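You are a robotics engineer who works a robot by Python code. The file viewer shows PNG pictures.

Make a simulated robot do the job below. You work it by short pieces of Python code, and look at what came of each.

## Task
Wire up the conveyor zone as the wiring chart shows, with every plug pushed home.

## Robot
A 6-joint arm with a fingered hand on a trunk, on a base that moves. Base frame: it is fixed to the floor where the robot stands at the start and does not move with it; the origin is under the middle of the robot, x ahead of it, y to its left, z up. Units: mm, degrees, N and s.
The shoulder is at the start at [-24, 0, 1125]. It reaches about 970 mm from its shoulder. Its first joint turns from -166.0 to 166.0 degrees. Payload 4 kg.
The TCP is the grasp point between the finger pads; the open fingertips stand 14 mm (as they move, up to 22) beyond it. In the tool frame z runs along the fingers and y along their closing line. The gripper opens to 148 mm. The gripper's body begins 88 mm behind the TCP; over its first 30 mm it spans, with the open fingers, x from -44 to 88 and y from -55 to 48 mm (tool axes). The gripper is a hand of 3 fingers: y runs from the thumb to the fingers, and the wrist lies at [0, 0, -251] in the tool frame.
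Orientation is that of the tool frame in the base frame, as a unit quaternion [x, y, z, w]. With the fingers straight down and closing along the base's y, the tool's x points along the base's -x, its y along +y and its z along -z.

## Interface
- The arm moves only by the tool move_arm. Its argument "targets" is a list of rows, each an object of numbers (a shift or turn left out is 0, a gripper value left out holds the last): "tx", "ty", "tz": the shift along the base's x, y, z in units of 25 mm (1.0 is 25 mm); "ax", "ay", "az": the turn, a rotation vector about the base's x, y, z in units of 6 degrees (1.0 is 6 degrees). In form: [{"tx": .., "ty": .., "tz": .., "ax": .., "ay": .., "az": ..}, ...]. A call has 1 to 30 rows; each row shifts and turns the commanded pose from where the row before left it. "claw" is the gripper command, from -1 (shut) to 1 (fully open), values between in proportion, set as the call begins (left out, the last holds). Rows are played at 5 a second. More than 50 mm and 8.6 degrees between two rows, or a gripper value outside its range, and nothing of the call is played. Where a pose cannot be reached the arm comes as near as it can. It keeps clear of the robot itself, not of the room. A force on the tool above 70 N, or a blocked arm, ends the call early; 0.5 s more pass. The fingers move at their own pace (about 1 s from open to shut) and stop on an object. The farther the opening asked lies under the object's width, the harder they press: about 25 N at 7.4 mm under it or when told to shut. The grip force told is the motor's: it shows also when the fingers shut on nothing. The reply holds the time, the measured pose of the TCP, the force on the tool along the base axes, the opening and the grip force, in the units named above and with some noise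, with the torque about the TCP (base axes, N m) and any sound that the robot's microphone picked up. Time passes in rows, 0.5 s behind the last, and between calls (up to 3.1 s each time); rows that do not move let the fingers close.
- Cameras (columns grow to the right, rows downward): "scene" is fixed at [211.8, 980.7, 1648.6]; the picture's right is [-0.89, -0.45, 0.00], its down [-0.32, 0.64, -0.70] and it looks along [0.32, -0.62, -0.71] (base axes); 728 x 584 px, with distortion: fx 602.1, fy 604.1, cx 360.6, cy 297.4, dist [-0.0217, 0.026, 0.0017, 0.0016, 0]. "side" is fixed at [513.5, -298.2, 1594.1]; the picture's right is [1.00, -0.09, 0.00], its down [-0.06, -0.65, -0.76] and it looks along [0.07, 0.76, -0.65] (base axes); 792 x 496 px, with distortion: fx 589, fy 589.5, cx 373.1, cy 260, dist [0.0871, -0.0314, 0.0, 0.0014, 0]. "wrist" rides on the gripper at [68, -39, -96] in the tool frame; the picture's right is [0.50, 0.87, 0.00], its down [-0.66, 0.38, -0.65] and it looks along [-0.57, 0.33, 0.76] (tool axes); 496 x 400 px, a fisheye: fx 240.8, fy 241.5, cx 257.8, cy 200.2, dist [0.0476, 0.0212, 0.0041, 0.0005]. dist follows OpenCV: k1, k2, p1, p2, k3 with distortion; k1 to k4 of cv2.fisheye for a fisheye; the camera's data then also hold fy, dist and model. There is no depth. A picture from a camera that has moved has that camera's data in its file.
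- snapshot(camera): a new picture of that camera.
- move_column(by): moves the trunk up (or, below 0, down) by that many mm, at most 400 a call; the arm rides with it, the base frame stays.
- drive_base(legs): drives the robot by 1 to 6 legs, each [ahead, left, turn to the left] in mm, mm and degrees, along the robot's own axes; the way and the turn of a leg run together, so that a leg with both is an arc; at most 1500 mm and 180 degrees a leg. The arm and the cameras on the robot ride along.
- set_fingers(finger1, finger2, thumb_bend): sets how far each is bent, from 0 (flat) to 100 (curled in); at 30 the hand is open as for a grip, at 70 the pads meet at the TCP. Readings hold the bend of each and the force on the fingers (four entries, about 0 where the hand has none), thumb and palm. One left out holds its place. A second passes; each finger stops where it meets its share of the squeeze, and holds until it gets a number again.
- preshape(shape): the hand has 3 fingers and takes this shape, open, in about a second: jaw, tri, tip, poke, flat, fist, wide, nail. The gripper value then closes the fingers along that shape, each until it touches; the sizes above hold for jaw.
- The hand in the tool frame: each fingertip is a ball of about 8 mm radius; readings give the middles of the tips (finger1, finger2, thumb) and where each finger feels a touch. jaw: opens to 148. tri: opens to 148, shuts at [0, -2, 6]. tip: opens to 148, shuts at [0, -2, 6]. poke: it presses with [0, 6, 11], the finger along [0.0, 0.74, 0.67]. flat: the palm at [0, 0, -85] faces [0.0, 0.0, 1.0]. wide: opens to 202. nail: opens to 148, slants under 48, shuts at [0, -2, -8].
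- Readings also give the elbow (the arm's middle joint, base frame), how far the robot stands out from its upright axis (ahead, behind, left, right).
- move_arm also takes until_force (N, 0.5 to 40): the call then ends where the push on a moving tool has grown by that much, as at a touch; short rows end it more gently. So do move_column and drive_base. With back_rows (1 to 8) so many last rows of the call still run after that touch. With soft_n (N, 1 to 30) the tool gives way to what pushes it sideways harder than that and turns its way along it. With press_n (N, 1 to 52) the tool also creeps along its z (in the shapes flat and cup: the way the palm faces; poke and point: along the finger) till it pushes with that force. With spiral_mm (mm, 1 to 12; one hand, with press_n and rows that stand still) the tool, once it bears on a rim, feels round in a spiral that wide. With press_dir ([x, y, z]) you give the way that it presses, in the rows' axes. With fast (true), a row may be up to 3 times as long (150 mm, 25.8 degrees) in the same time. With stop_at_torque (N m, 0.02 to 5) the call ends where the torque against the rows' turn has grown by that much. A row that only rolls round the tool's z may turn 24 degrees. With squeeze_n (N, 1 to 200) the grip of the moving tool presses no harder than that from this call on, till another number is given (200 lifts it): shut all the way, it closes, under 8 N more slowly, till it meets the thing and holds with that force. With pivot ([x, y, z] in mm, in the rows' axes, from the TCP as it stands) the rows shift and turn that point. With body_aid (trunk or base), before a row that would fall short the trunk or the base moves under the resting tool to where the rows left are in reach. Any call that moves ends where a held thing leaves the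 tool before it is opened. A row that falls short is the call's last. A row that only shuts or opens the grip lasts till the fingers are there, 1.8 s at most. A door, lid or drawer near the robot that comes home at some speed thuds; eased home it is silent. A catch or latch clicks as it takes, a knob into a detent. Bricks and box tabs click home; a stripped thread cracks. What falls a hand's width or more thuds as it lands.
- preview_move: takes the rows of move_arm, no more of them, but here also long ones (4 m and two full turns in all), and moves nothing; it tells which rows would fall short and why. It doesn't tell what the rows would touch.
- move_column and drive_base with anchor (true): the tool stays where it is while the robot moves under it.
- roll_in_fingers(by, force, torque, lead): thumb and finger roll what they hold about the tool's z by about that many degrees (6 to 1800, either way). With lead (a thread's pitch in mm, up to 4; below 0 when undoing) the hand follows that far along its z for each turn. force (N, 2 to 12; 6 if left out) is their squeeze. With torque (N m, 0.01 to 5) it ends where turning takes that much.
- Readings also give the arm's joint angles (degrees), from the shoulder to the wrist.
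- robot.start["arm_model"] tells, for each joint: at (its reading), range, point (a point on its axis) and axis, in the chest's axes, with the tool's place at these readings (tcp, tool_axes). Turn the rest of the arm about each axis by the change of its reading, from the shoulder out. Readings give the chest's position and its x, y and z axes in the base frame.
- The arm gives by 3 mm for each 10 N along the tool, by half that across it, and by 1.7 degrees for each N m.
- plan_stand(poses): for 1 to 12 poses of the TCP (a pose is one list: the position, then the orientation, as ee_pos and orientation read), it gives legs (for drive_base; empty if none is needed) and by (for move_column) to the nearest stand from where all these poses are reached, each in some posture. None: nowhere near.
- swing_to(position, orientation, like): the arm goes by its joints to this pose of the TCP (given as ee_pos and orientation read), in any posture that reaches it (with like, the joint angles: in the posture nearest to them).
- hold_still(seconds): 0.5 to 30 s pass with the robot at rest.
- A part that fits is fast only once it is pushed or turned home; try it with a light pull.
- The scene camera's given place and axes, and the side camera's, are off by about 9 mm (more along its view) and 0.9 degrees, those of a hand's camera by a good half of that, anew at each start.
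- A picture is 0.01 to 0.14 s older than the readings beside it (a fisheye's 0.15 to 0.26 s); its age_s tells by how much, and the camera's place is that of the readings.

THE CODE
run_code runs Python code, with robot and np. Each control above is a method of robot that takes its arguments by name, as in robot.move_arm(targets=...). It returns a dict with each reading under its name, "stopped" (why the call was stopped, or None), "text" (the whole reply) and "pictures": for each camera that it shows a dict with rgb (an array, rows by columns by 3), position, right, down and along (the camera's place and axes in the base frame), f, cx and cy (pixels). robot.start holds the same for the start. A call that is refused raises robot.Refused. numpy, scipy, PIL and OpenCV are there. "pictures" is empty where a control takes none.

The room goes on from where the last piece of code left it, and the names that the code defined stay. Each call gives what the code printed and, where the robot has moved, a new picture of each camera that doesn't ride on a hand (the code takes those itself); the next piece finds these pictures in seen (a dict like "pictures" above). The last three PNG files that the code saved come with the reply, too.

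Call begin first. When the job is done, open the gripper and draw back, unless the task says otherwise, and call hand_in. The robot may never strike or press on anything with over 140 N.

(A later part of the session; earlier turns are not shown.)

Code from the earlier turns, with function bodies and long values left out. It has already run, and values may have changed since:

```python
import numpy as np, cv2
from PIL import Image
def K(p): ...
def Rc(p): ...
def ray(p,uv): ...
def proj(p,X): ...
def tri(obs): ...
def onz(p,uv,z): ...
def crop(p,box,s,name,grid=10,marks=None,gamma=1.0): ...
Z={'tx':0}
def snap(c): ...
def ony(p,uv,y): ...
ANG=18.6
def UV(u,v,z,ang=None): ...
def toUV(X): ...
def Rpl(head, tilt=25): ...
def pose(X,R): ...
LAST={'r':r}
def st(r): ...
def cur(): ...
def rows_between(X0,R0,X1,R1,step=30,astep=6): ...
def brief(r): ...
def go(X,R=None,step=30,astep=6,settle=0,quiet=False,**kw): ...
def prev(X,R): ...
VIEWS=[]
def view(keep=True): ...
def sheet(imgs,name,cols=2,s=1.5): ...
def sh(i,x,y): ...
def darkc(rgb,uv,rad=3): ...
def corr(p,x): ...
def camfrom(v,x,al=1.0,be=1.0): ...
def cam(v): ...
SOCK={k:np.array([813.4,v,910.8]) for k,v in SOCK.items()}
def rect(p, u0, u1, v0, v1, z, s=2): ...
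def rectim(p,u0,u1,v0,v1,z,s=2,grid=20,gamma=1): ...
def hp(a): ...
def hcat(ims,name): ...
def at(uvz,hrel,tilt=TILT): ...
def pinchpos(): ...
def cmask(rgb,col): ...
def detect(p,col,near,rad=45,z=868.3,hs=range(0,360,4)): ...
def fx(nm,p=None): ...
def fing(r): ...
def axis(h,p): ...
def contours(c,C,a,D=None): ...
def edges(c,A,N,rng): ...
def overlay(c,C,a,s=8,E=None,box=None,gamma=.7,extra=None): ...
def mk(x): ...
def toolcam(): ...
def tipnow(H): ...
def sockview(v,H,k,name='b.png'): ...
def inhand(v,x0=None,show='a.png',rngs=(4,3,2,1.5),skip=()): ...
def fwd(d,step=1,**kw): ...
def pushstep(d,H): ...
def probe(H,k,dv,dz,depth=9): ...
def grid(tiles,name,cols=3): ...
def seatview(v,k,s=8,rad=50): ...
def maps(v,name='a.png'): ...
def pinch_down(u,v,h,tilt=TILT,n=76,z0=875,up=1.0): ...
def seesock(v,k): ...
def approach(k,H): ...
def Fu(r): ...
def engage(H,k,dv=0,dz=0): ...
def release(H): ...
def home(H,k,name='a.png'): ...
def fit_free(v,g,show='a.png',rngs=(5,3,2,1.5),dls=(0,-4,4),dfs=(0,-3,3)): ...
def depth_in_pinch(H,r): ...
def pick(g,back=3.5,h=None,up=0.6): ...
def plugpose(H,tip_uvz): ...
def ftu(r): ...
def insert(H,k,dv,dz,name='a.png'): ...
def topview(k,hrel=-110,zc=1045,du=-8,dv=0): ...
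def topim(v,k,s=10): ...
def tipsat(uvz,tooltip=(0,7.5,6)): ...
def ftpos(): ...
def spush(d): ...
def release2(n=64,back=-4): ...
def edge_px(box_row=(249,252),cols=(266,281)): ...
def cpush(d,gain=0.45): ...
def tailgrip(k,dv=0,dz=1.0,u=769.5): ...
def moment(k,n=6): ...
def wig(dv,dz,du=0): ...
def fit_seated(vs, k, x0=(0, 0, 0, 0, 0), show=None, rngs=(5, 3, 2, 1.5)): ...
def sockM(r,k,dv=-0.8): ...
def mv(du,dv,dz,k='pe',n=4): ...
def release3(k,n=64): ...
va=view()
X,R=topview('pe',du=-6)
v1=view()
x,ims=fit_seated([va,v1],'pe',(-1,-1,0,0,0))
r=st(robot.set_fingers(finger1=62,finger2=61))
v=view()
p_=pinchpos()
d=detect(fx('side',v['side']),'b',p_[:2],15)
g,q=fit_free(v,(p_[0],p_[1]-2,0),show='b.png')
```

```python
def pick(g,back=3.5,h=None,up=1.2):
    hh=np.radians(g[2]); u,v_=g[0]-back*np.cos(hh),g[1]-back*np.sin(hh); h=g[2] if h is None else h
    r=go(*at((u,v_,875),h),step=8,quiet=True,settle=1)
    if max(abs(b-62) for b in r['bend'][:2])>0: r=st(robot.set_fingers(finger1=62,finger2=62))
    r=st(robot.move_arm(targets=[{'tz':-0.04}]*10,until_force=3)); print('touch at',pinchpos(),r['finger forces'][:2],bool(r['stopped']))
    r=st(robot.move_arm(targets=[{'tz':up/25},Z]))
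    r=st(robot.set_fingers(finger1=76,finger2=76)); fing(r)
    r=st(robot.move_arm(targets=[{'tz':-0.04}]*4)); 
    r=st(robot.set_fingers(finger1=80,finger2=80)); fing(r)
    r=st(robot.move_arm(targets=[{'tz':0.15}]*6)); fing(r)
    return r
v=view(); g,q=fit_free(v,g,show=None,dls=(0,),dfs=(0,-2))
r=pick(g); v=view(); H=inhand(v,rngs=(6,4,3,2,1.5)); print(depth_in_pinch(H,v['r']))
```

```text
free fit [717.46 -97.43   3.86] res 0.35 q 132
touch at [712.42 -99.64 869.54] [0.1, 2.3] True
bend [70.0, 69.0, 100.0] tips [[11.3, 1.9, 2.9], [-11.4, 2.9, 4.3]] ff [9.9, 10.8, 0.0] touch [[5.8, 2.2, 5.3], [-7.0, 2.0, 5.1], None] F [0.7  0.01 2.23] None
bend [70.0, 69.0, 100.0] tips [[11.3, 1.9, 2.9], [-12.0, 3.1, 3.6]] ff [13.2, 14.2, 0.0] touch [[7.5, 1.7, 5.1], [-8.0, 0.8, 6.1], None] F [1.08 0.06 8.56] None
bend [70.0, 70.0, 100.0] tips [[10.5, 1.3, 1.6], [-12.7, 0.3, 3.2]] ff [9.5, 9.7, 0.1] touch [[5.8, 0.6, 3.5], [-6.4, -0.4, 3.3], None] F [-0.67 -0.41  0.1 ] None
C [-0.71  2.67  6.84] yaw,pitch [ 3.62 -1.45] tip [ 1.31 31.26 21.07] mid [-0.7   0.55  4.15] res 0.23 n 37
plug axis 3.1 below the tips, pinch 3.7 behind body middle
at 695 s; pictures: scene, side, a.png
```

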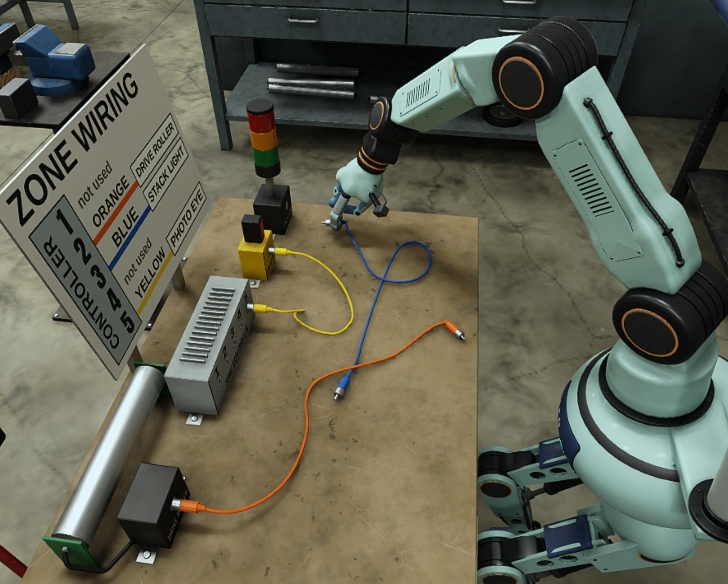

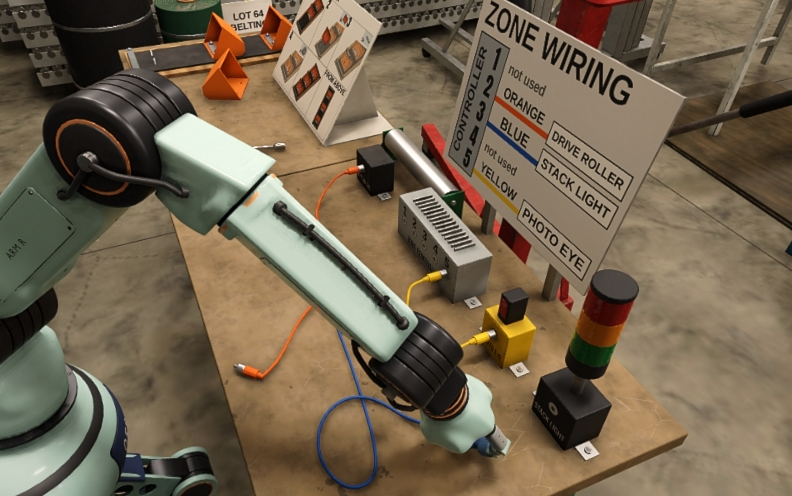

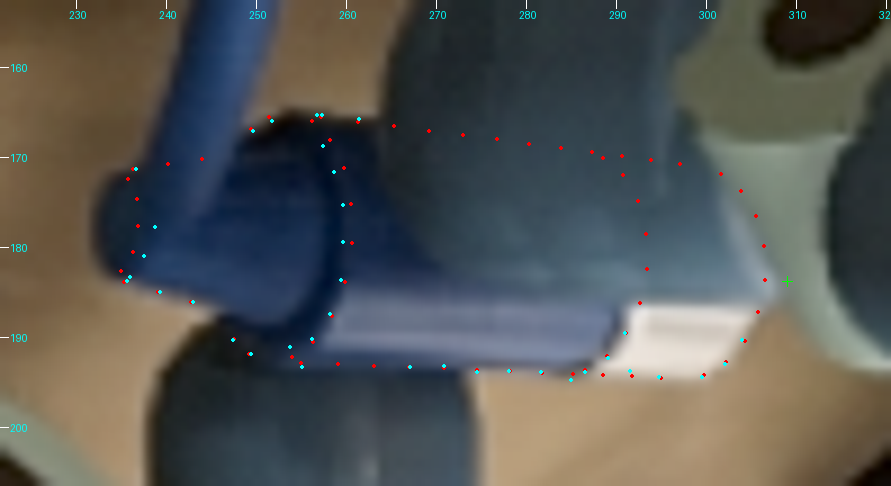

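```python
PD=1.5
r=go(*at((735,-104,912),0),step=12)
H,S=approach('sl',H); print(depth_in_pinch(H,LAST['r']))
r=go(*plugpose(H,SOCK['sl']+[-18,7,-10]),step=5); v=view(); S2,im=seesock(v,'sl'); H=inhand(v,H['x'],show=None)
```

```text
t 695.6 uvz [ 724.21 -104.13  913.6 ] F [-0.16  0.79  0.4 ] J [38.3, 29.7, 0.0, 88.5, 36.0, 38.2, -62.6] stop None []
t 696.8 uvz [ 754.2  -101.56  909.5 ] F [ 0.32 -0.   -1.1 ] J [35.2, 32.5, 0.0, 83.3, 30.3, 37.3, -51.7] stop None []
bend [70.0, 70.0, 100.0] tips [[10.5, 1.3, 1.6], [-12.7, 0.3, 3.2]] ff [9.4, 9.7, 0.0] touch [[5.9, 0.4, 3.7], [-7.2, 0.4, 4.4], None] F [ 0.24  0.26 -0.03] None
C [-0.66  2.57  6.65] yaw,pitch [ 3.94 -0.49] tip [ 1.53 31.38 20.38] mid [-0.65  0.4   4.05] res 0.25 n 38
socket seen [ 0.   -1.7  -0.54] px [-1.89  0.99]
plug axis 3.1 below the tips, pinch 3.4 behind body middle
t 698.2 uvz [ 759.73 -101.42  906.1 ] F [-0.51  0.06 -0.1 ] J [34.9, 33.7, 0.0, 81.2, 28.7, 38.8, -49.8] stop None []
socket seen [ 0.    0.17 -0.9 ] px [-0.5 -1.2]
C [-0.55  2.52  6.53] yaw,pitch [ 3.64 -0.85] tip [ 1.48 31.25 20.46] mid [-0.45 -0.4   4.55] res 0.29 n 37
at 699 s; pictures: scene, side, a.png
```

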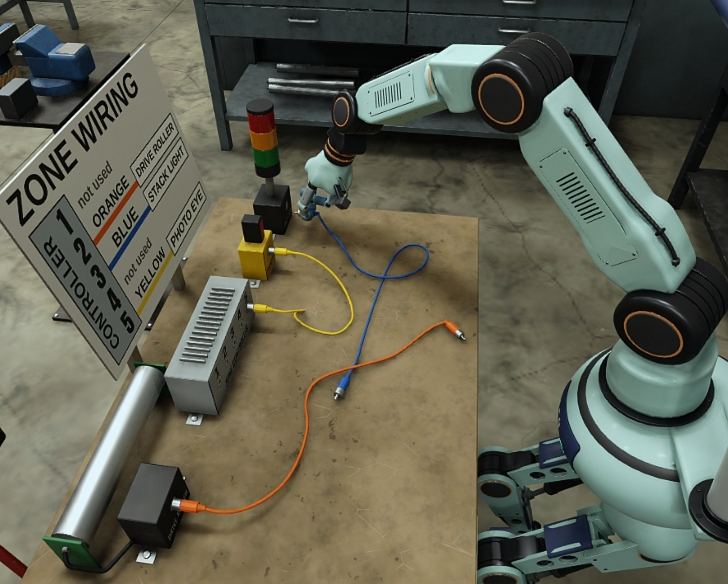

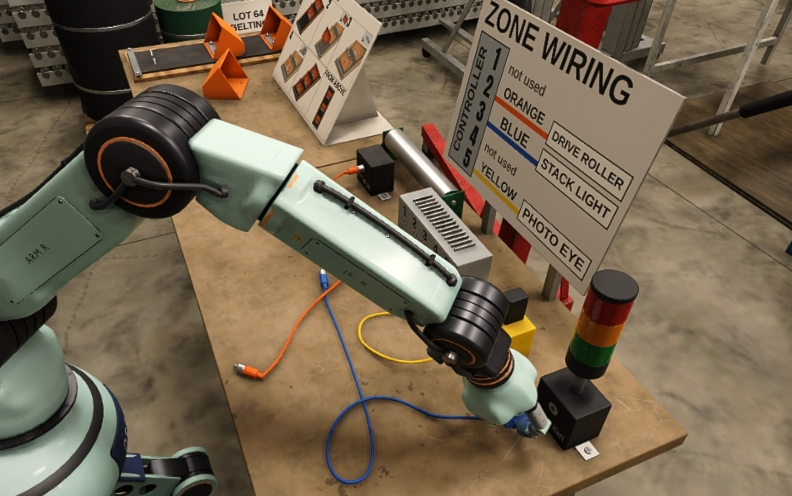

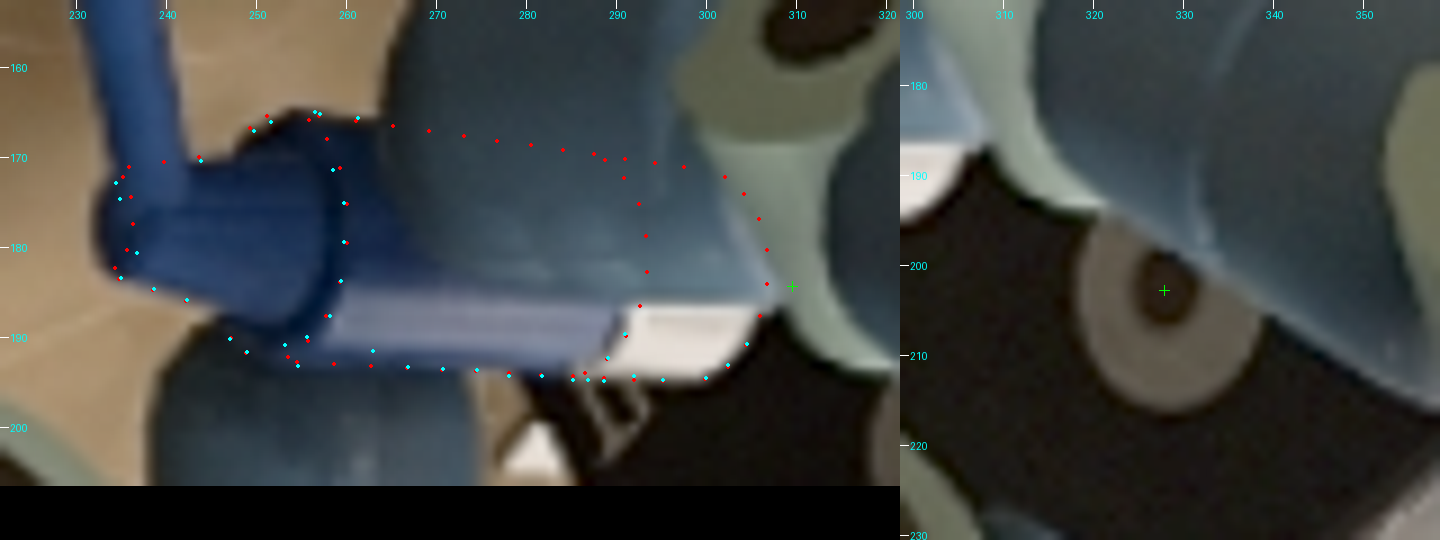

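```python
sn=insert(H,'sl',-0.5,-0.4); print(sockM(LAST['r'],'sl',-0.4))
```

```text
probe -0.5 -0.4 tip [ 2.08 -1.24 -0.55] F [-0.68  0.09  0.59] contact u 1.6 True
tip [ 819.15 -112.67  911.05] F [-5.01  0.13  0.74] ft [-0.65 -2.3   2.1 ] ff [10.6, 10.5] [] None
bend [72.0, 71.0, 100.0] tips [[10.5, -3.2, 1.4], [-11.8, -1.4, 2.8]] ff [13.4, 13.1, 0.0] touch [[5.9, -2.6, 5.2], [-7.2, -2.3, 3.5], None] F [-4.22  0.06  0.54] None
tip [ 821.3  -113.18  911.15] F [-6.01  0.06  0.68] ft [-0.55 -2.    1.05] ff [13.3, 13.0] [] None
     adv 2.6 [[6.3, -3.5, 3.8], [-7.6, -3.2, 3.3]]
tip [ 822.18 -113.02  911.67] F [-6.79 -0.12  0.55] ft [-0.5 -3.   0.5] ff [13.3, 13.0] [] None
     adv 2.3 [[5.5, -4.4, 4.4], [-7.2, -3.3, 1.9]]
tip [ 823.61 -112.23  909.57] F [-9.03 -0.32  0.55] ft [-0.7 -4.3  0.5] ff [13.3, 13.0] [] None
     adv 2.6 [[5.7, -3.9, 2.9], [-6.9, -4.4, 2.2]]
tip [ 825.74 -112.64  910.67] F [-10.63  -0.55   0.48] ft [-0.25 -4.75  0.25] ff [13.9, 12.9] [] None
     adv 4.2 [[5.8, -5.7, 3.4], [-7.2, -5.3, 1.7]]
tip [ 825.75 -112.01  911.57] F [-11.66   0.05   0.86] ft [-0.5  -4.4  -0.25] ff [14.2, 13.1] [] None
     adv 4.3 [[6.3, -6.3, 3.2], [-6.0, -5.7, 1.5]]
tip [ 827.15 -113.48  911.06] F [-12.92   0.33   0.42] ft [-0.3  -6.   -0.55] ff [14.3, 13.2] [] None
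     adv 4.2 [[5.9, -6.9, 2.5], [-6.8, -6.4, 1.0]]
tip [ 829.9  -113.14  911.16] F [-13.79   0.05   1.18] ft [-0.5  -6.4  -1.05] ff [14.7, 13.2] [] None
     adv 6.3 [[5.3, -8.8, 1.9], [-7.1, -7.8, 1.2]]
sliding?
snap 0
(array([-13.48,   0.  ,   1.14]), array([20.73, 10.48, -8.84]))
at 718 s; pictures: scene, side, a.png
```

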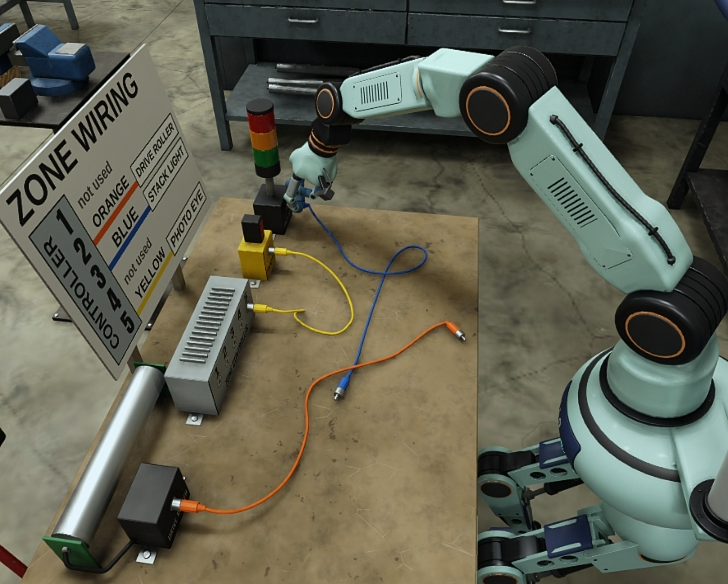

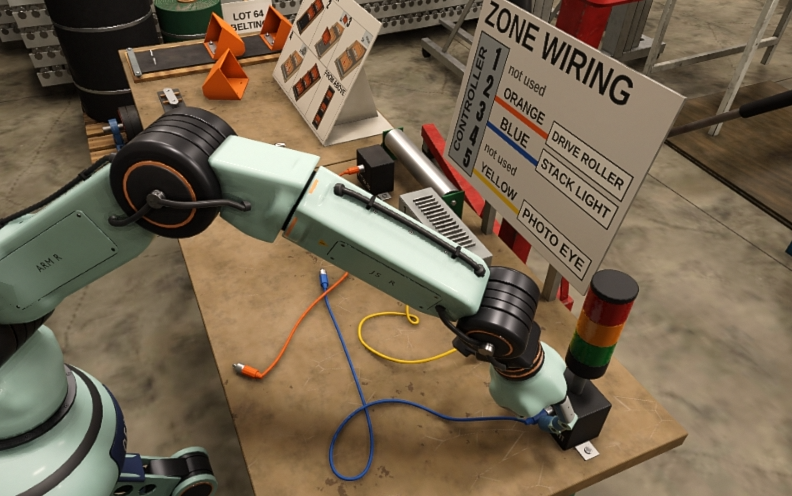

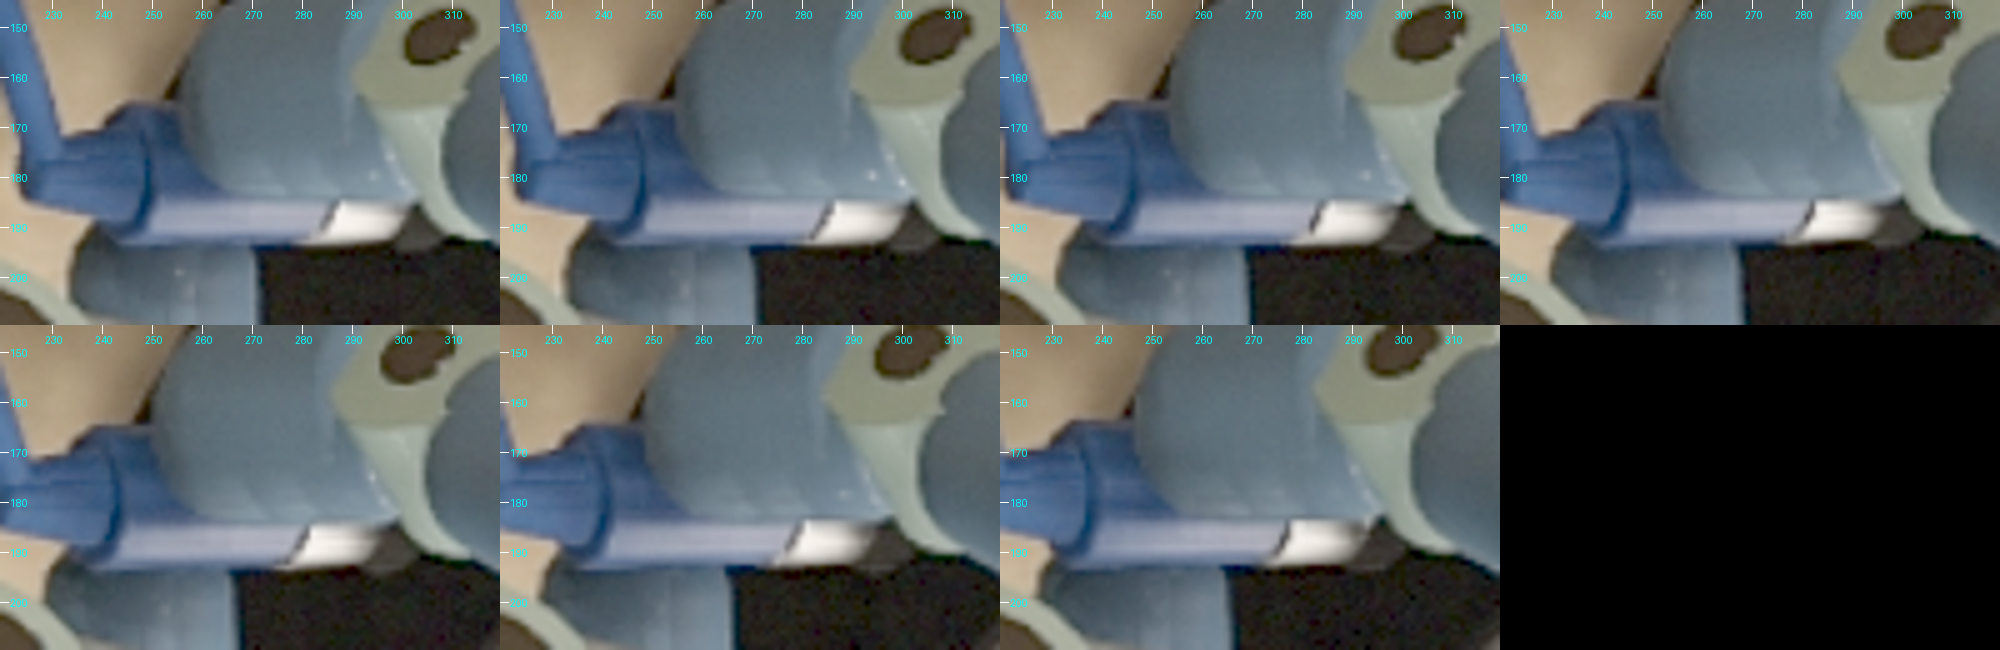

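```python
v=VIEWS[-1]; fing(v['r'])
H2=inhand(v,H['x']+[0,-9,-3,0,0],show='b.png',rngs=(7,5,3,2,1.5)); print(tipnow(H2),depth_in_pinch(H2,v['r']))
def ringview(v,H,k,dv,dz,name='a.png',box=(255,160,325,210)):
    c=toolcam(); c['rgb']=v['w']['rgb']; X,R=v['X'],v['R']; S=SOCK[k]+[-0.8,dv,dz]
    ring=[proj(c,R.T@(UV(*(S+9.2*np.array([0,np.cos(t),np.sin(t)])))-X)) for t in np.linspace(0,2*np.pi,17)[:-1]]+[proj(c,R.T@(UV(*S)-X))]
    overlay(c,H['C'],H['a'],16,None,box,.4,ring).save(name)
ringview(v,H2,'sl',-0.3,-0.25)
```

```text
bend [73.0, 72.0, 100.0] tips [[10.9, -7.7, -2.3], [-11.9, -5.1, 0.2]] ff [14.6, 13.4, 0.0] touch [[5.3, -8.8, 1.9], [-7.1, -7.8, 1.2], None] F [-13.48   0.     1.14] None
C [-0.6  -7.41  1.15] yaw,pitch [ 8.98 -0.05] tip [ 4.39 21.22 14.53] mid [-0.9  -8.3   1.55] res 0.40 n 39
(array([ 818.5 , -109.6 ,  912.39]), array([ 1.  ,  0.09, -0.02])) plug axis 2.4 below the tips, pinch -0.0 behind body middle
at 718 s; pictures: b.png, a.png
```

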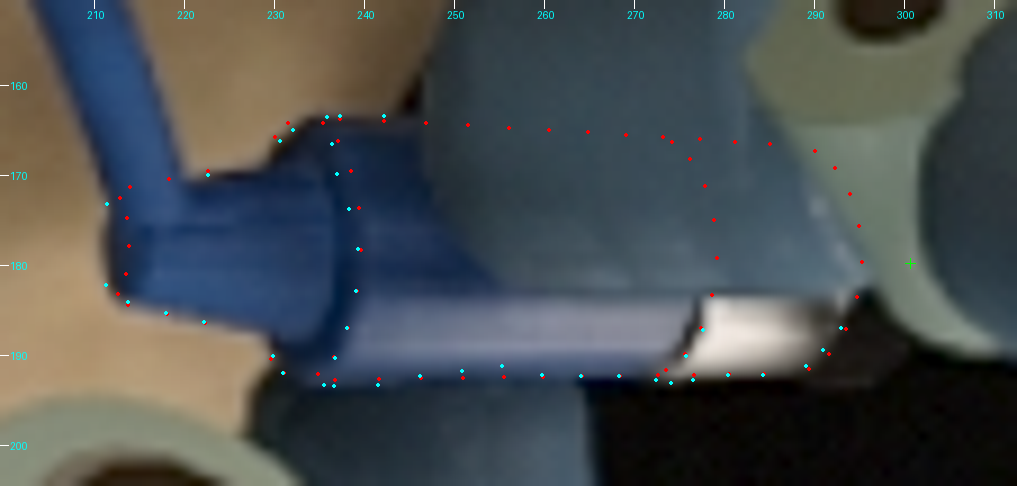

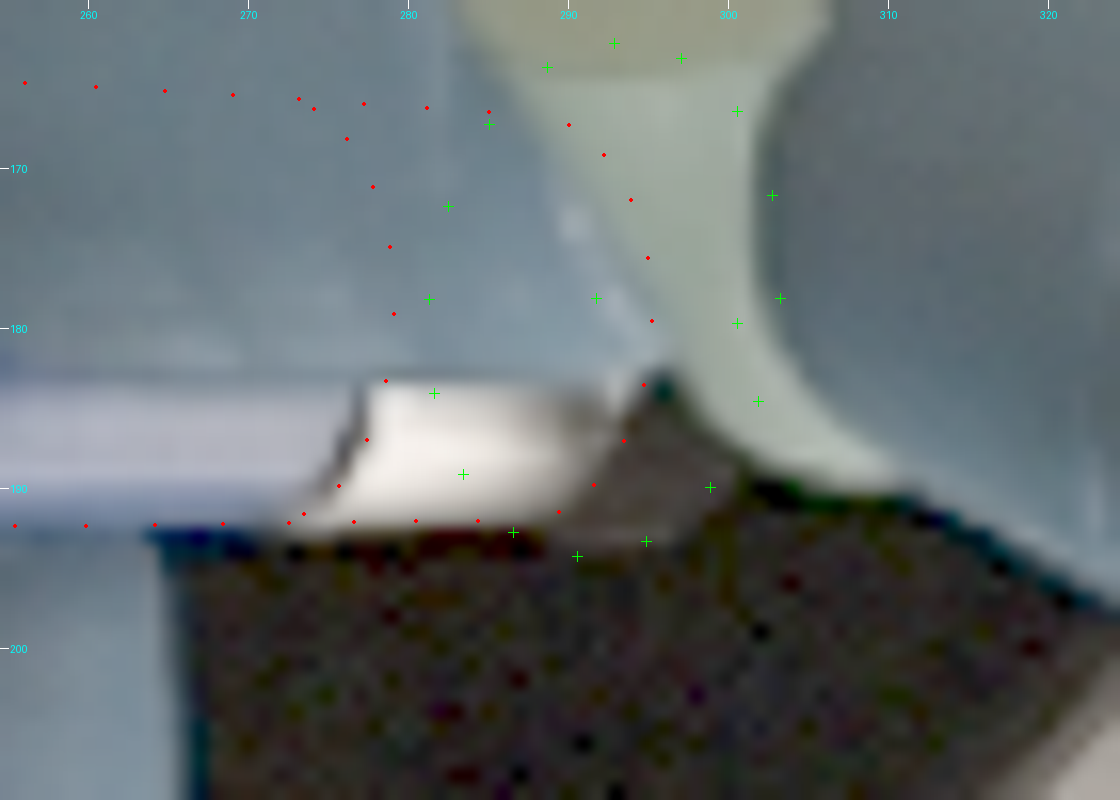

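```python
r=mv(-3,2.5,0,'sl')
r=st(robot.set_fingers(finger1=82,finger2=82)); fing(r)
tiles=[];sn=0
for i in range(8):
    r=mv(2,0,0,'sl')
    if sn or 'snap' in r['text']: sn+=1
    vv=view(); tiles.append(crop(cam(vv),(220,145,320,210),5,None,10,None,.45))
    if not sn and 'snap' in vv['r']['text']: sn=1
    if Fu(r)<-15.5 or sn>=5 or (sn>=3 and Fu(r)<-12.5) or (not sn and i>=4): break
grid(tiles[-8:],'a.png',4); print(sn)
H2=inhand(vv,H2['x'],show='b.png',rngs=(7,5,3,2,1.5)); print(tipnow(H2),depth_in_pinch(H2,vv['r']))
```

```text
mv [-3.   2.5  0. ] tips [ 786.17 -109.41  913.6 ] F [-9.32 -1.16  0.76] M [24. 17.  2.] [14.6, 14.9, 0.0] [] None
bend [73.0, 72.0, 100.0] tips [[10.1, -6.6, -2.7], [-12.0, -4.5, -1.1]] ff [15.2, 15.1, 0.1] touch [[5.1, -6.6, 1.1], [-7.9, -5.8, -0.1], None] F [-8.07 -1.2   0.51] None
mv [2 0 0] tips [ 785.02 -110.1   916.61] F [-10.33  -1.02   0.7 ] M [21. 16. 17.] [15.6, 15.5, 0.0] [] None
mv [2 0 0] tips [ 784.93 -109.91  915.21] F [-12.35  -1.09   1.26] M [-10. -32.  44.] [15.4, 15.6, 0.0] [] None
mv [2 0 0] tips [ 787.45 -112.2   916.77] F [-10.88  -0.47   0.5 ] M [ 16. -83.  41.] [15.8, 15.4, 0.0] ['heard: snap'] None
mv [2 0 0] tips [ 789.17 -109.93  916.47] F [-11.4   -0.69   0.73] M [-32. -10.  50.] [15.5, 15.6, 0.1] [] None
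mv [2 0 0] tips [ 789.85 -109.96  915.3 ] F [-14.67   0.03  -0.87] M [-43. -62.   8.] [15.7, 14.5, 0.0] [] None
3
C [-1.42 -8.61  0.3 ] yaw,pitch [7.81 2.49] tip [ 2.92 20.69 12.42] mid [-1.95 -9.4   0.25] res 0.22 n 35
(array([ 823.01, -108.04,  913.35]), array([1.  , 0.07, 0.03])) plug axis 2.8 below the tips, pinch 1.2 behind body middle
at 729 s; pictures: scene, side, a.png, b.png
```

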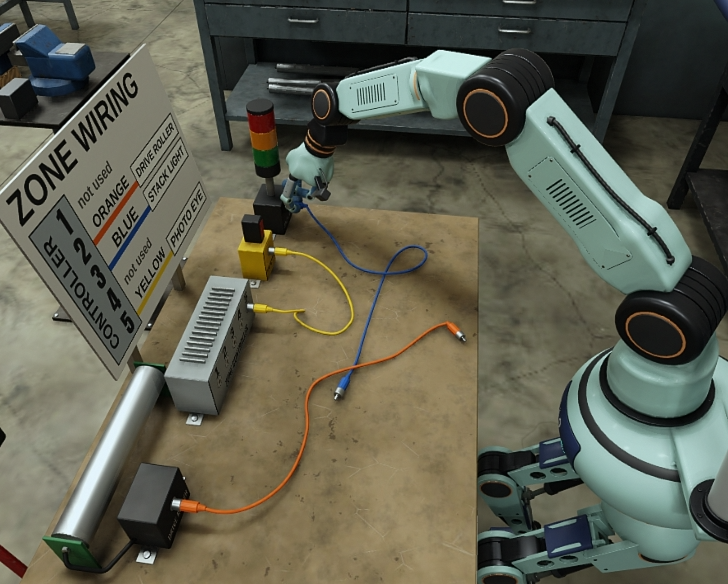

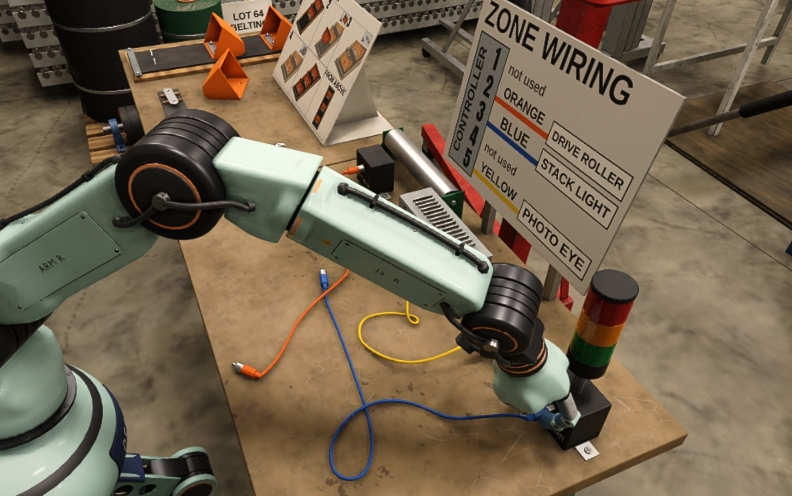

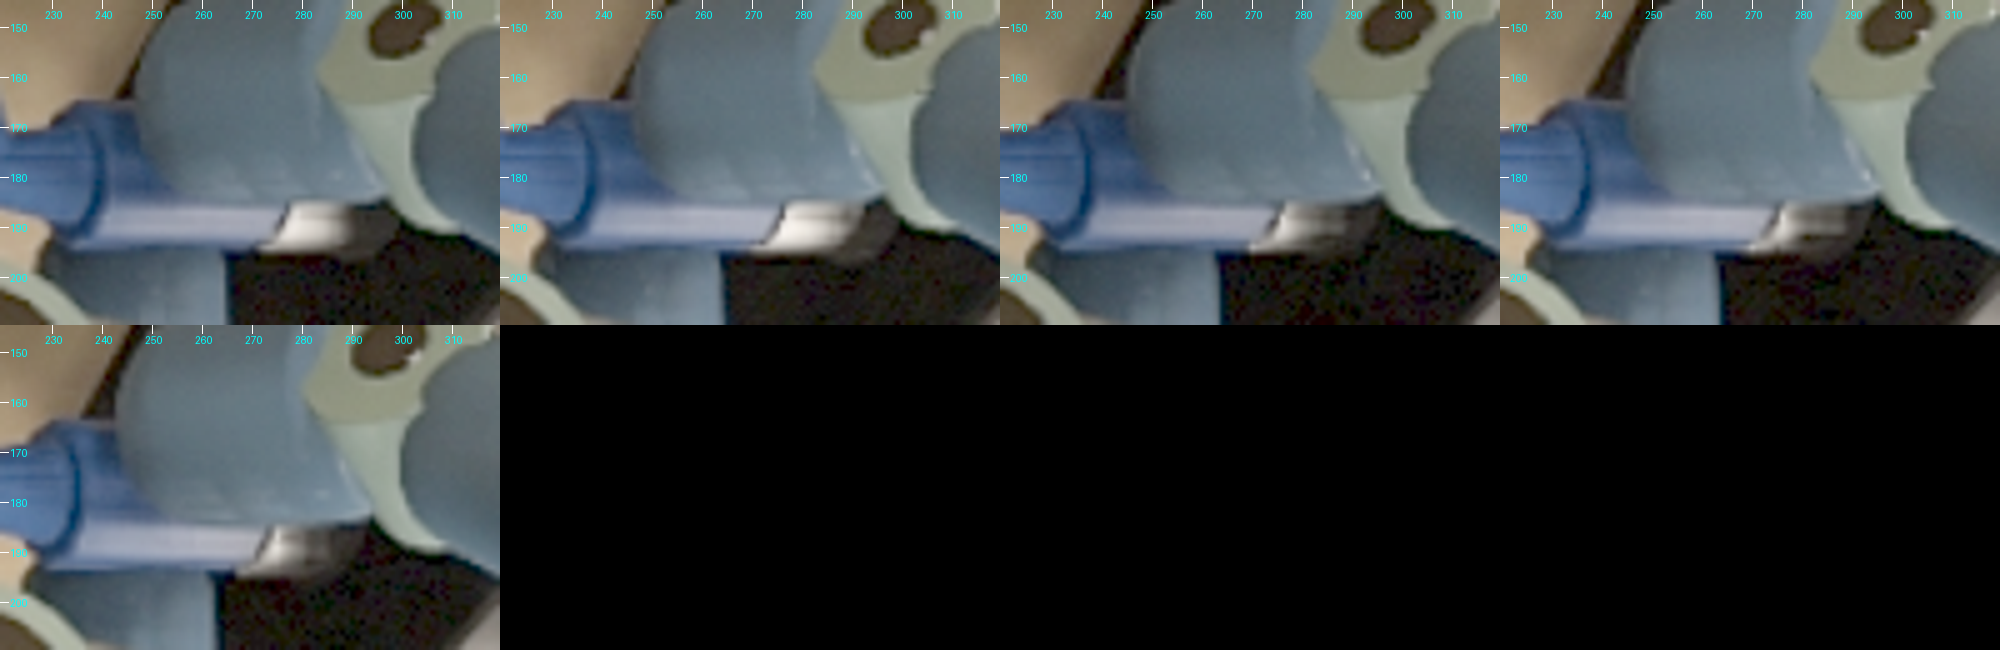

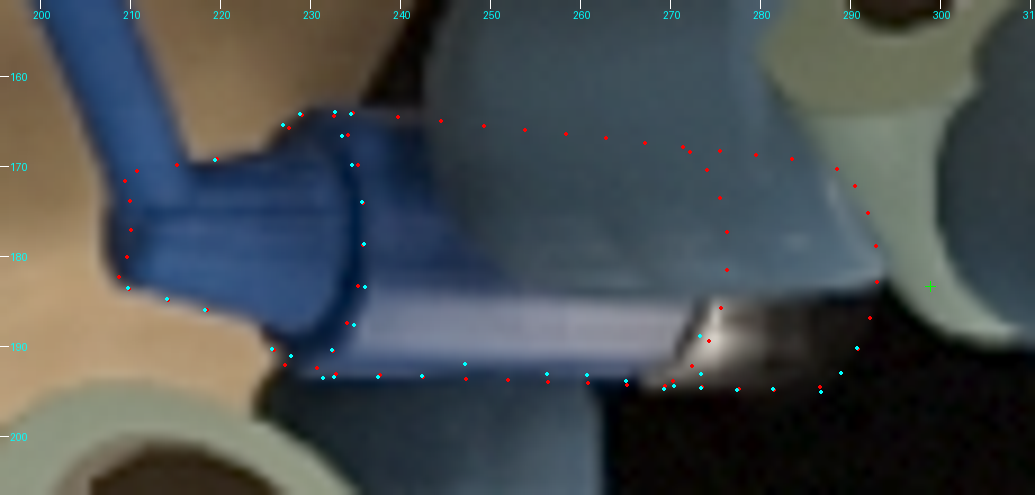

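```python
r=mv(1,0,-0.4,'sl')
r=release3('sl'); va=view()
r=go(*at((690,-110,1000),0),step=25,quiet=True)
X,R=topview('sl',hrel=-150,du=-8,dv=-72); print(toUV(X),prev(X,R))
r=go(UV(680,-130,1000),Rpl(ANG-75,8),step=25,quiet=True)
r=go(X+UV(-45,0,50),R,step=25,quiet=True); r=go(X,R,step=8,until_force=4)
v1=view(); x,ims=fit_seated([va,v1],'sl',(-1,0,0,0,0)); hcat([topim(v1,'sl')]+ims,'a.png')
```

```text
mv [ 1.   0.  -0.4] tips [ 790.29 -109.59  915.  ] F [-15.21  -0.65   0.3 ] M [ -2. -29.  27.] [15.4, 15.4, 0.0] [] None
mv [-4.  -0.3 -0.3] tips [ 788.8  -109.76  915.03] F [-8.83 -0.11  0.24] M [  7. -20.  32.] [15.4, 15.0, 0.0] [] None
mv [-3.1 -0.3 -0.2] tips [ 790.42 -108.9   914.18] F [-6.24  0.7   1.11] M [ 43.  -1. -12.] [15.8, 14.4, 0.1] [] None
mv [-1.9  0.1 -0. ] tips [ 788.92 -110.22  914.76] F [-4.65 -0.46  0.15] M [ 24. -14. -21.] [15.5, 14.7, 0.1] [] None
mv [-1.5  0.2 -0.2] tips [ 790.22 -109.65  914.05] F [-3.77 -0.11  1.4 ] M [-9.  9. 20.] [15.4, 14.8, 0.0] [] None
mv [-1.5 -0.2  0.1] tips [ 789.56 -110.91  914.58] F [-2.23  0.09 -0.42] M [-23. -54. -30.] [15.3, 14.3, 0.0] [] None
bend [67.0, 64.0, 100.0] tips [[11.9, 7.0, 4.9], [-17.4, 8.7, 5.3]] ff [5.9, 0.0, 0.0] touch [[6.1, 7.0, 6.1], None, None] F [-1.26  0.72 -0.03] None
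tips [ 799.15 -110.44  912.11] F [-0.42 -0.48 -0.05] [[17.2, 8.4, 6.1], [-17.9, 8.9, 6.1]] [0.0, 0.1, 0.0] [] None
bend [62.0, 62.0, 100.0] tips [[20.3, 11.4, 5.4], [-20.3, 12.0, 6.2]] ff [0.1, 0.0, 0.1] touch None F [ 0.1  -0.1   0.06] None
t 742.6 uvz [ 784.03 -109.49  931.4 ] F [-0.54  0.29  0.3 ] J [34.6, 35.4, 0.0, 73.6, 26.1, 43.7, -45.8] stop None []
t 743.8 uvz [ 767.9  -109.13  958.1 ] F [-0.16  0.16  0.  ] J [35.8, 31.7, 0.0, 75.7, 26.1, 45.5, -46.2] stop None []
[ 739.86 -149.84  947.49] every row is in reach
fingertips at the last pose, as now bent (base frame): [[758.0, 73.0, 942.0], [729.0, 100.0, 942.0], [732.0, 74.0, 986.0]]
t 754.6 uvz [ 738.79 -148.92  948.7 ] F [-0.09  0.66  0.1 ] J [35.4, 49.5, 0.0, 39.8, 6.1, 81.9, 113.9] stop None []
sl front offset [-3.31  1.43 -0.24] yaw,pitch [ 1.43 -2.56] res 0.35
at 755 s; pictures: scene, side, a.png
```

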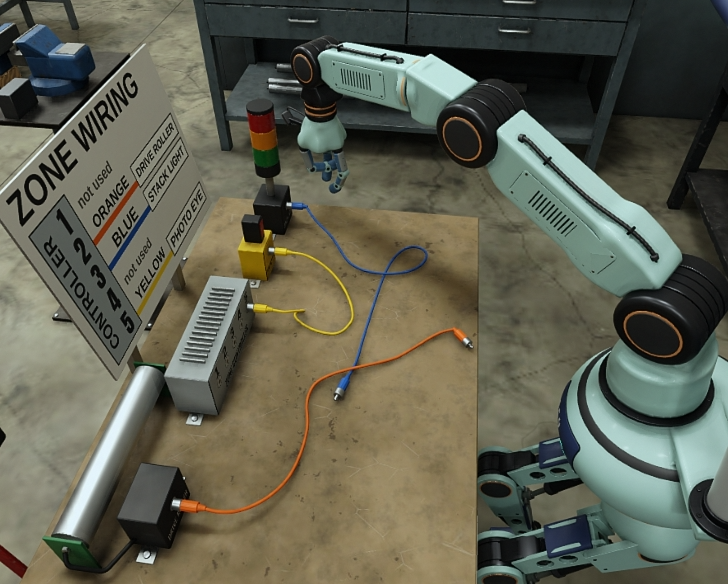

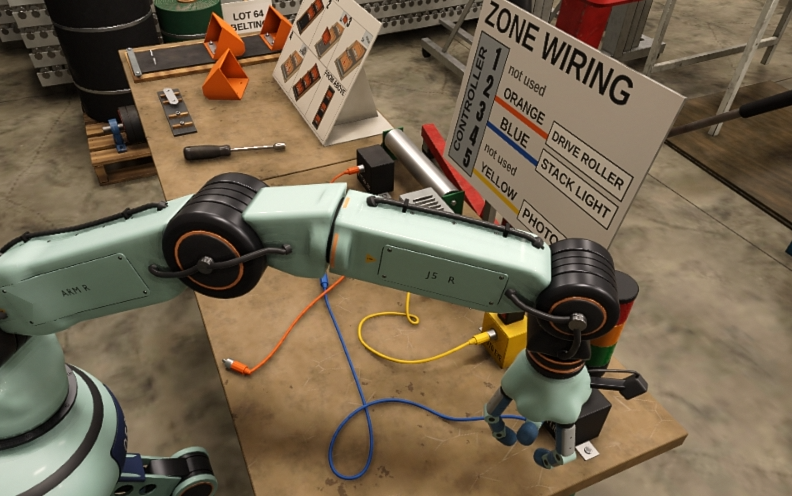

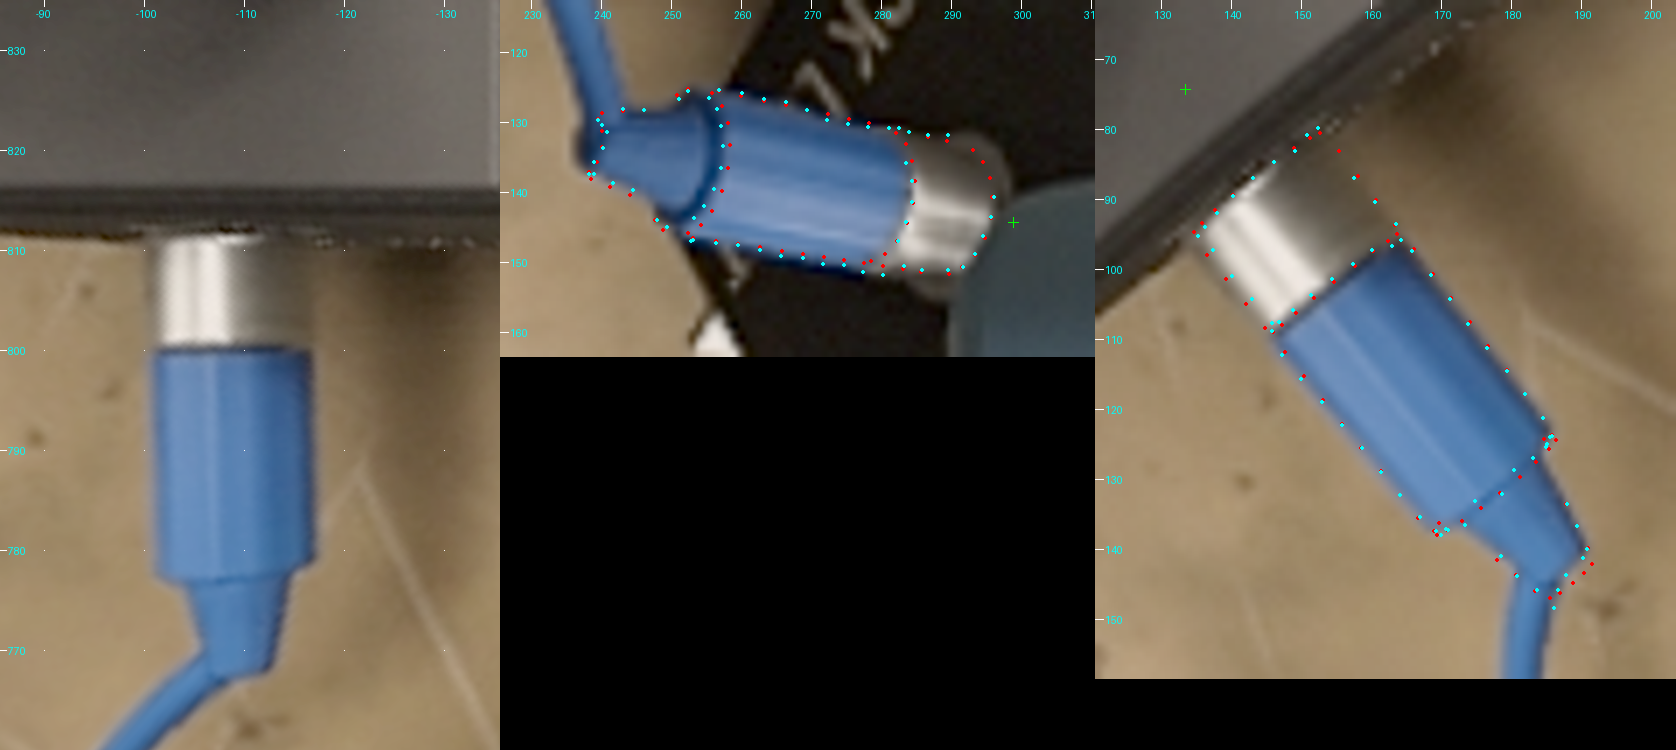

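```python
r=go(UV(660,-110,1010),step=30,quiet=True)
r=go(*at((580,40,1010),0),step=30,astep=8,quiet=True)
d=detect(fx('scene'),'o',(445,170),40); print(d)
X,R=at((d[1],d[2],905),d[3]); print(prev(X,R))
r=go(*at((d[1]+20,d[2],990),d[3]),step=30,astep=8)
r=go(X,R,step=20)
v=view(); g,q=fit_free(v,d[1:],show='b.png')
Image.fromarray(v['w']['rgb']).resize((992,800),Image.BICUBIC).save('a.png')
```

```text
(1.0801904201507568, np.int64(447), np.int64(166), 132)
every row is in reach
fingertips at the last pose, as now bent (base frame): [[358.0, 283.0, 906.0], [378.0, 318.0, 905.0], [371.0, 298.0, 953.0]]
t 764.3 uvz [473.76 158.68 992.3 ] F [ 0.38 -0.13  0.  ] J [24.1, 1.7, 0.0, 117.2, 14.3, 75.6, -163.7] stop None []
t 765.8 uvz [452.95 157.98 906.1 ] F [ 0.54  1.29 -0.4 ] J [24.3, 8.3, 0.0, 125.8, 15.6, 60.8, -167.7] stop None []
free fit [444.22 165.02 130.34] res 0.40 q 152
at 766 s; pictures: scene, side, b.png, a.png
```

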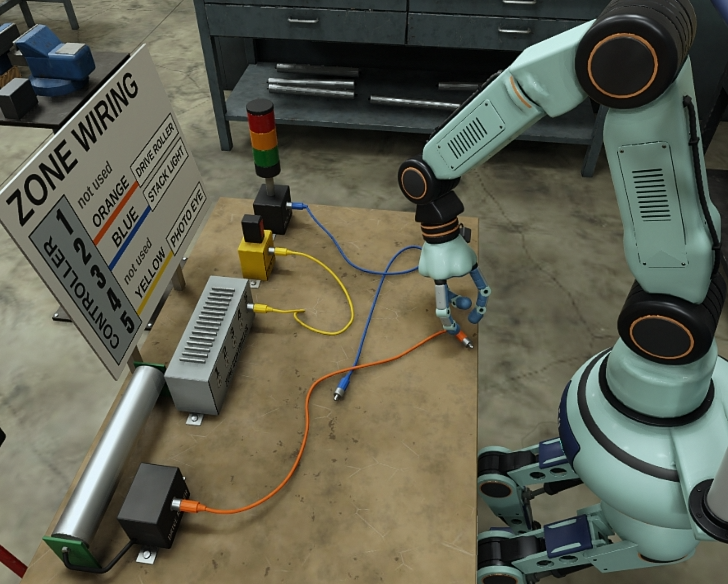

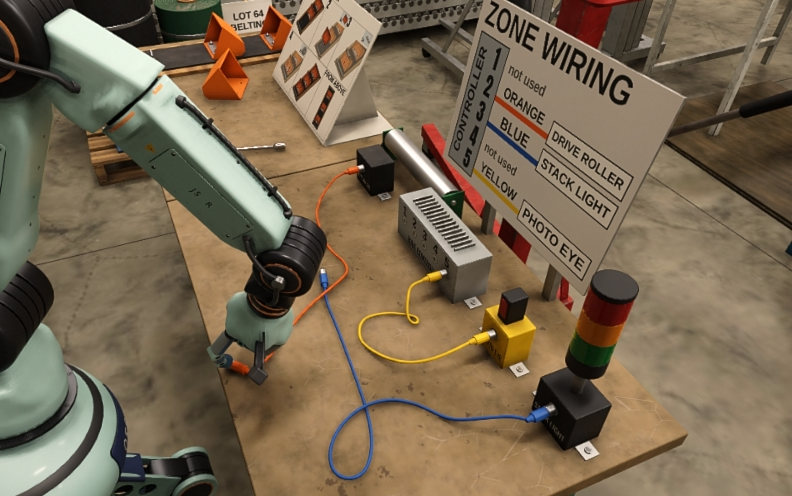

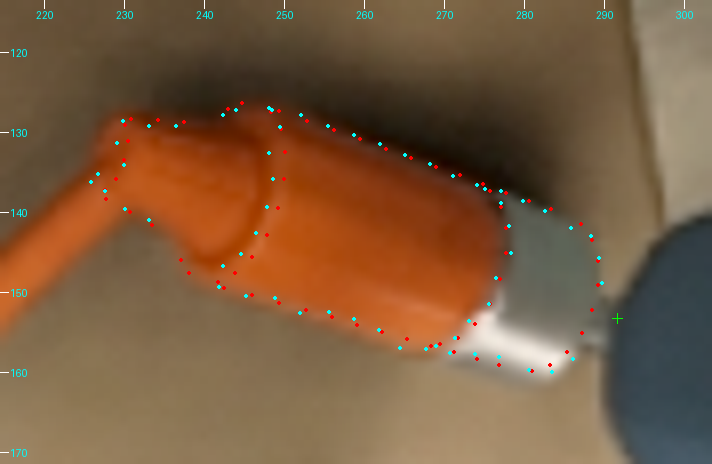

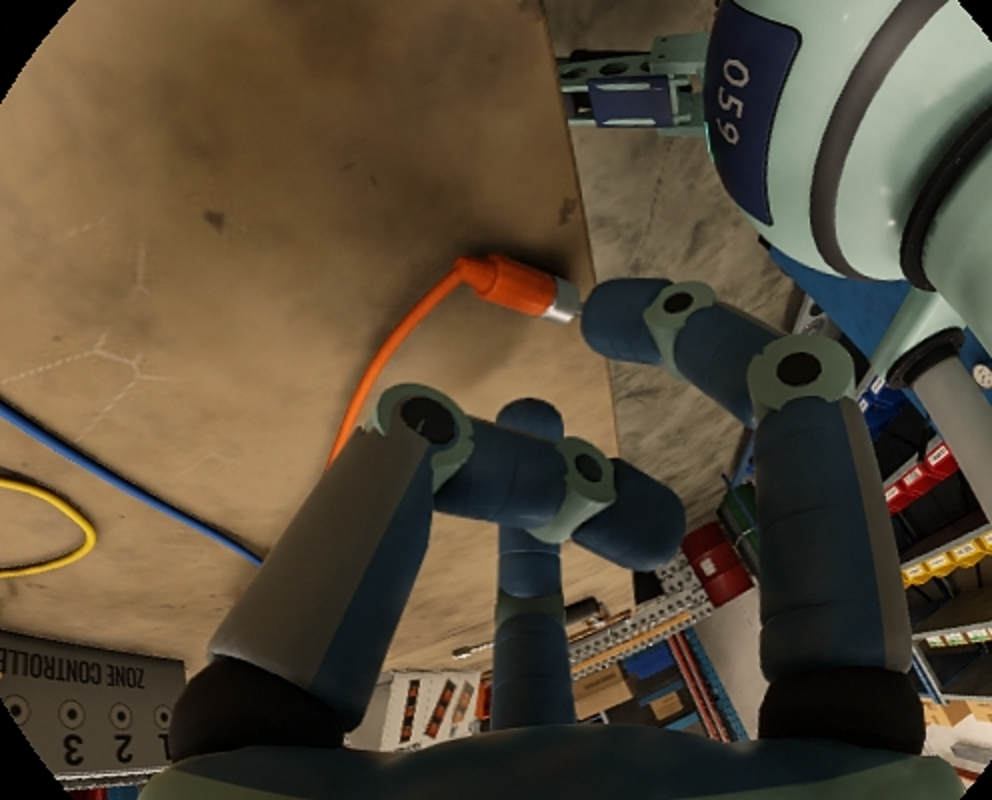

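```python
r=pick(g,h=129); v=view(); H=inhand(v,show='b.png',rngs=(6,4,3,2,1.5)); print(depth_in_pinch(H,v['r']))
ims=[]
if min(r['finger forces'][:2])>4:
    for p_,h in [((510,230,1030),110),((540,400,1060),60),((620,470,1020),20),((715,410,950),0)]:
        r=go(*at(p_,h),step=15,astep=5); 
        ims.append(rectim(fx('side'),400,850,100,620,868,1,50))
        if r['stopped']: break
    fing(r); hcat(ims,'a.png')
```

```text
touch at [447.24 161.37 870.49] [0.0, 4.0] True
bend [71.0, 68.0, 100.0] tips [[10.3, 2.3, 1.6], [-12.5, 3.4, 4.0]] ff [7.8, 10.1, 0.0] touch [[3.6, 1.8, 3.9], [-9.9, 1.9, 7.4], None] F [-0.37  0.36  1.96] None
bend [71.0, 68.0, 100.0] tips [[10.0, 1.3, 0.8], [-13.2, 4.7, 3.5]] ff [13.5, 17.3, 0.1] touch [[5.4, 1.0, 3.8], [-11.1, 1.7, 7.1], None] F [-0.01  1.48 11.96] None
bend [72.0, 69.0, 100.0] tips [[8.7, -1.8, 0.8], [-14.1, 2.3, 2.6]] ff [9.8, 9.2, 0.0] touch [[4.2, -0.3, 4.2], [-8.5, -0.2, 3.6], None] F [0.06 0.51 0.  ] None
C [-2.07  3.48  6.1 ] yaw,pitch [ 7.91 -2.18] tip [ 2.33 31.67 20.59] mid [-2.5   0.35  3.65] res 0.31 n 34
plug axis 2.4 below the tips, pinch 4.9 behind body middle
t 778.7 uvz [ 514.22  218.39 1031.1 ] F [ 0.19 -0.06  0.  ] J [18.4, -2.5, 0.0, 114.8, 23.3, 75.9, -138.5] stop None []
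t 781.6 uvz [ 534.17  392.42 1060.9 ] F [ 0.06 -0.44 -0.9 ] J [-15.1, -16.6, 0.0, 125.1, 21.0, 45.3, -58.3] stop None []
t 784.2 uvz [ 609.23  467.81 1021.9 ] F [ 0.76 -0.26  0.2 ] J [-33.9, -1.5, 0.0, 116.4, -19.7, 33.2, 25.8] stop None []
t 786.5 uvz [704.07 411.31 949.6 ] F [0.38 0.5  0.3 ] J [-24.2, 12.9, 0.0, 108.2, -28.4, 29.1, 45.2] stop None []
bend [72.0, 69.0, 100.0] tips [[8.7, -1.8, 0.8], [-14.3, 0.9, 2.9]] ff [9.8, 9.2, 0.0] touch [[4.3, -0.4, 4.3], [-9.2, 0.4, 4.5], None] F [0.38 0.5  0.3 ] None
at 786 s; pictures: scene, side, b.png
```

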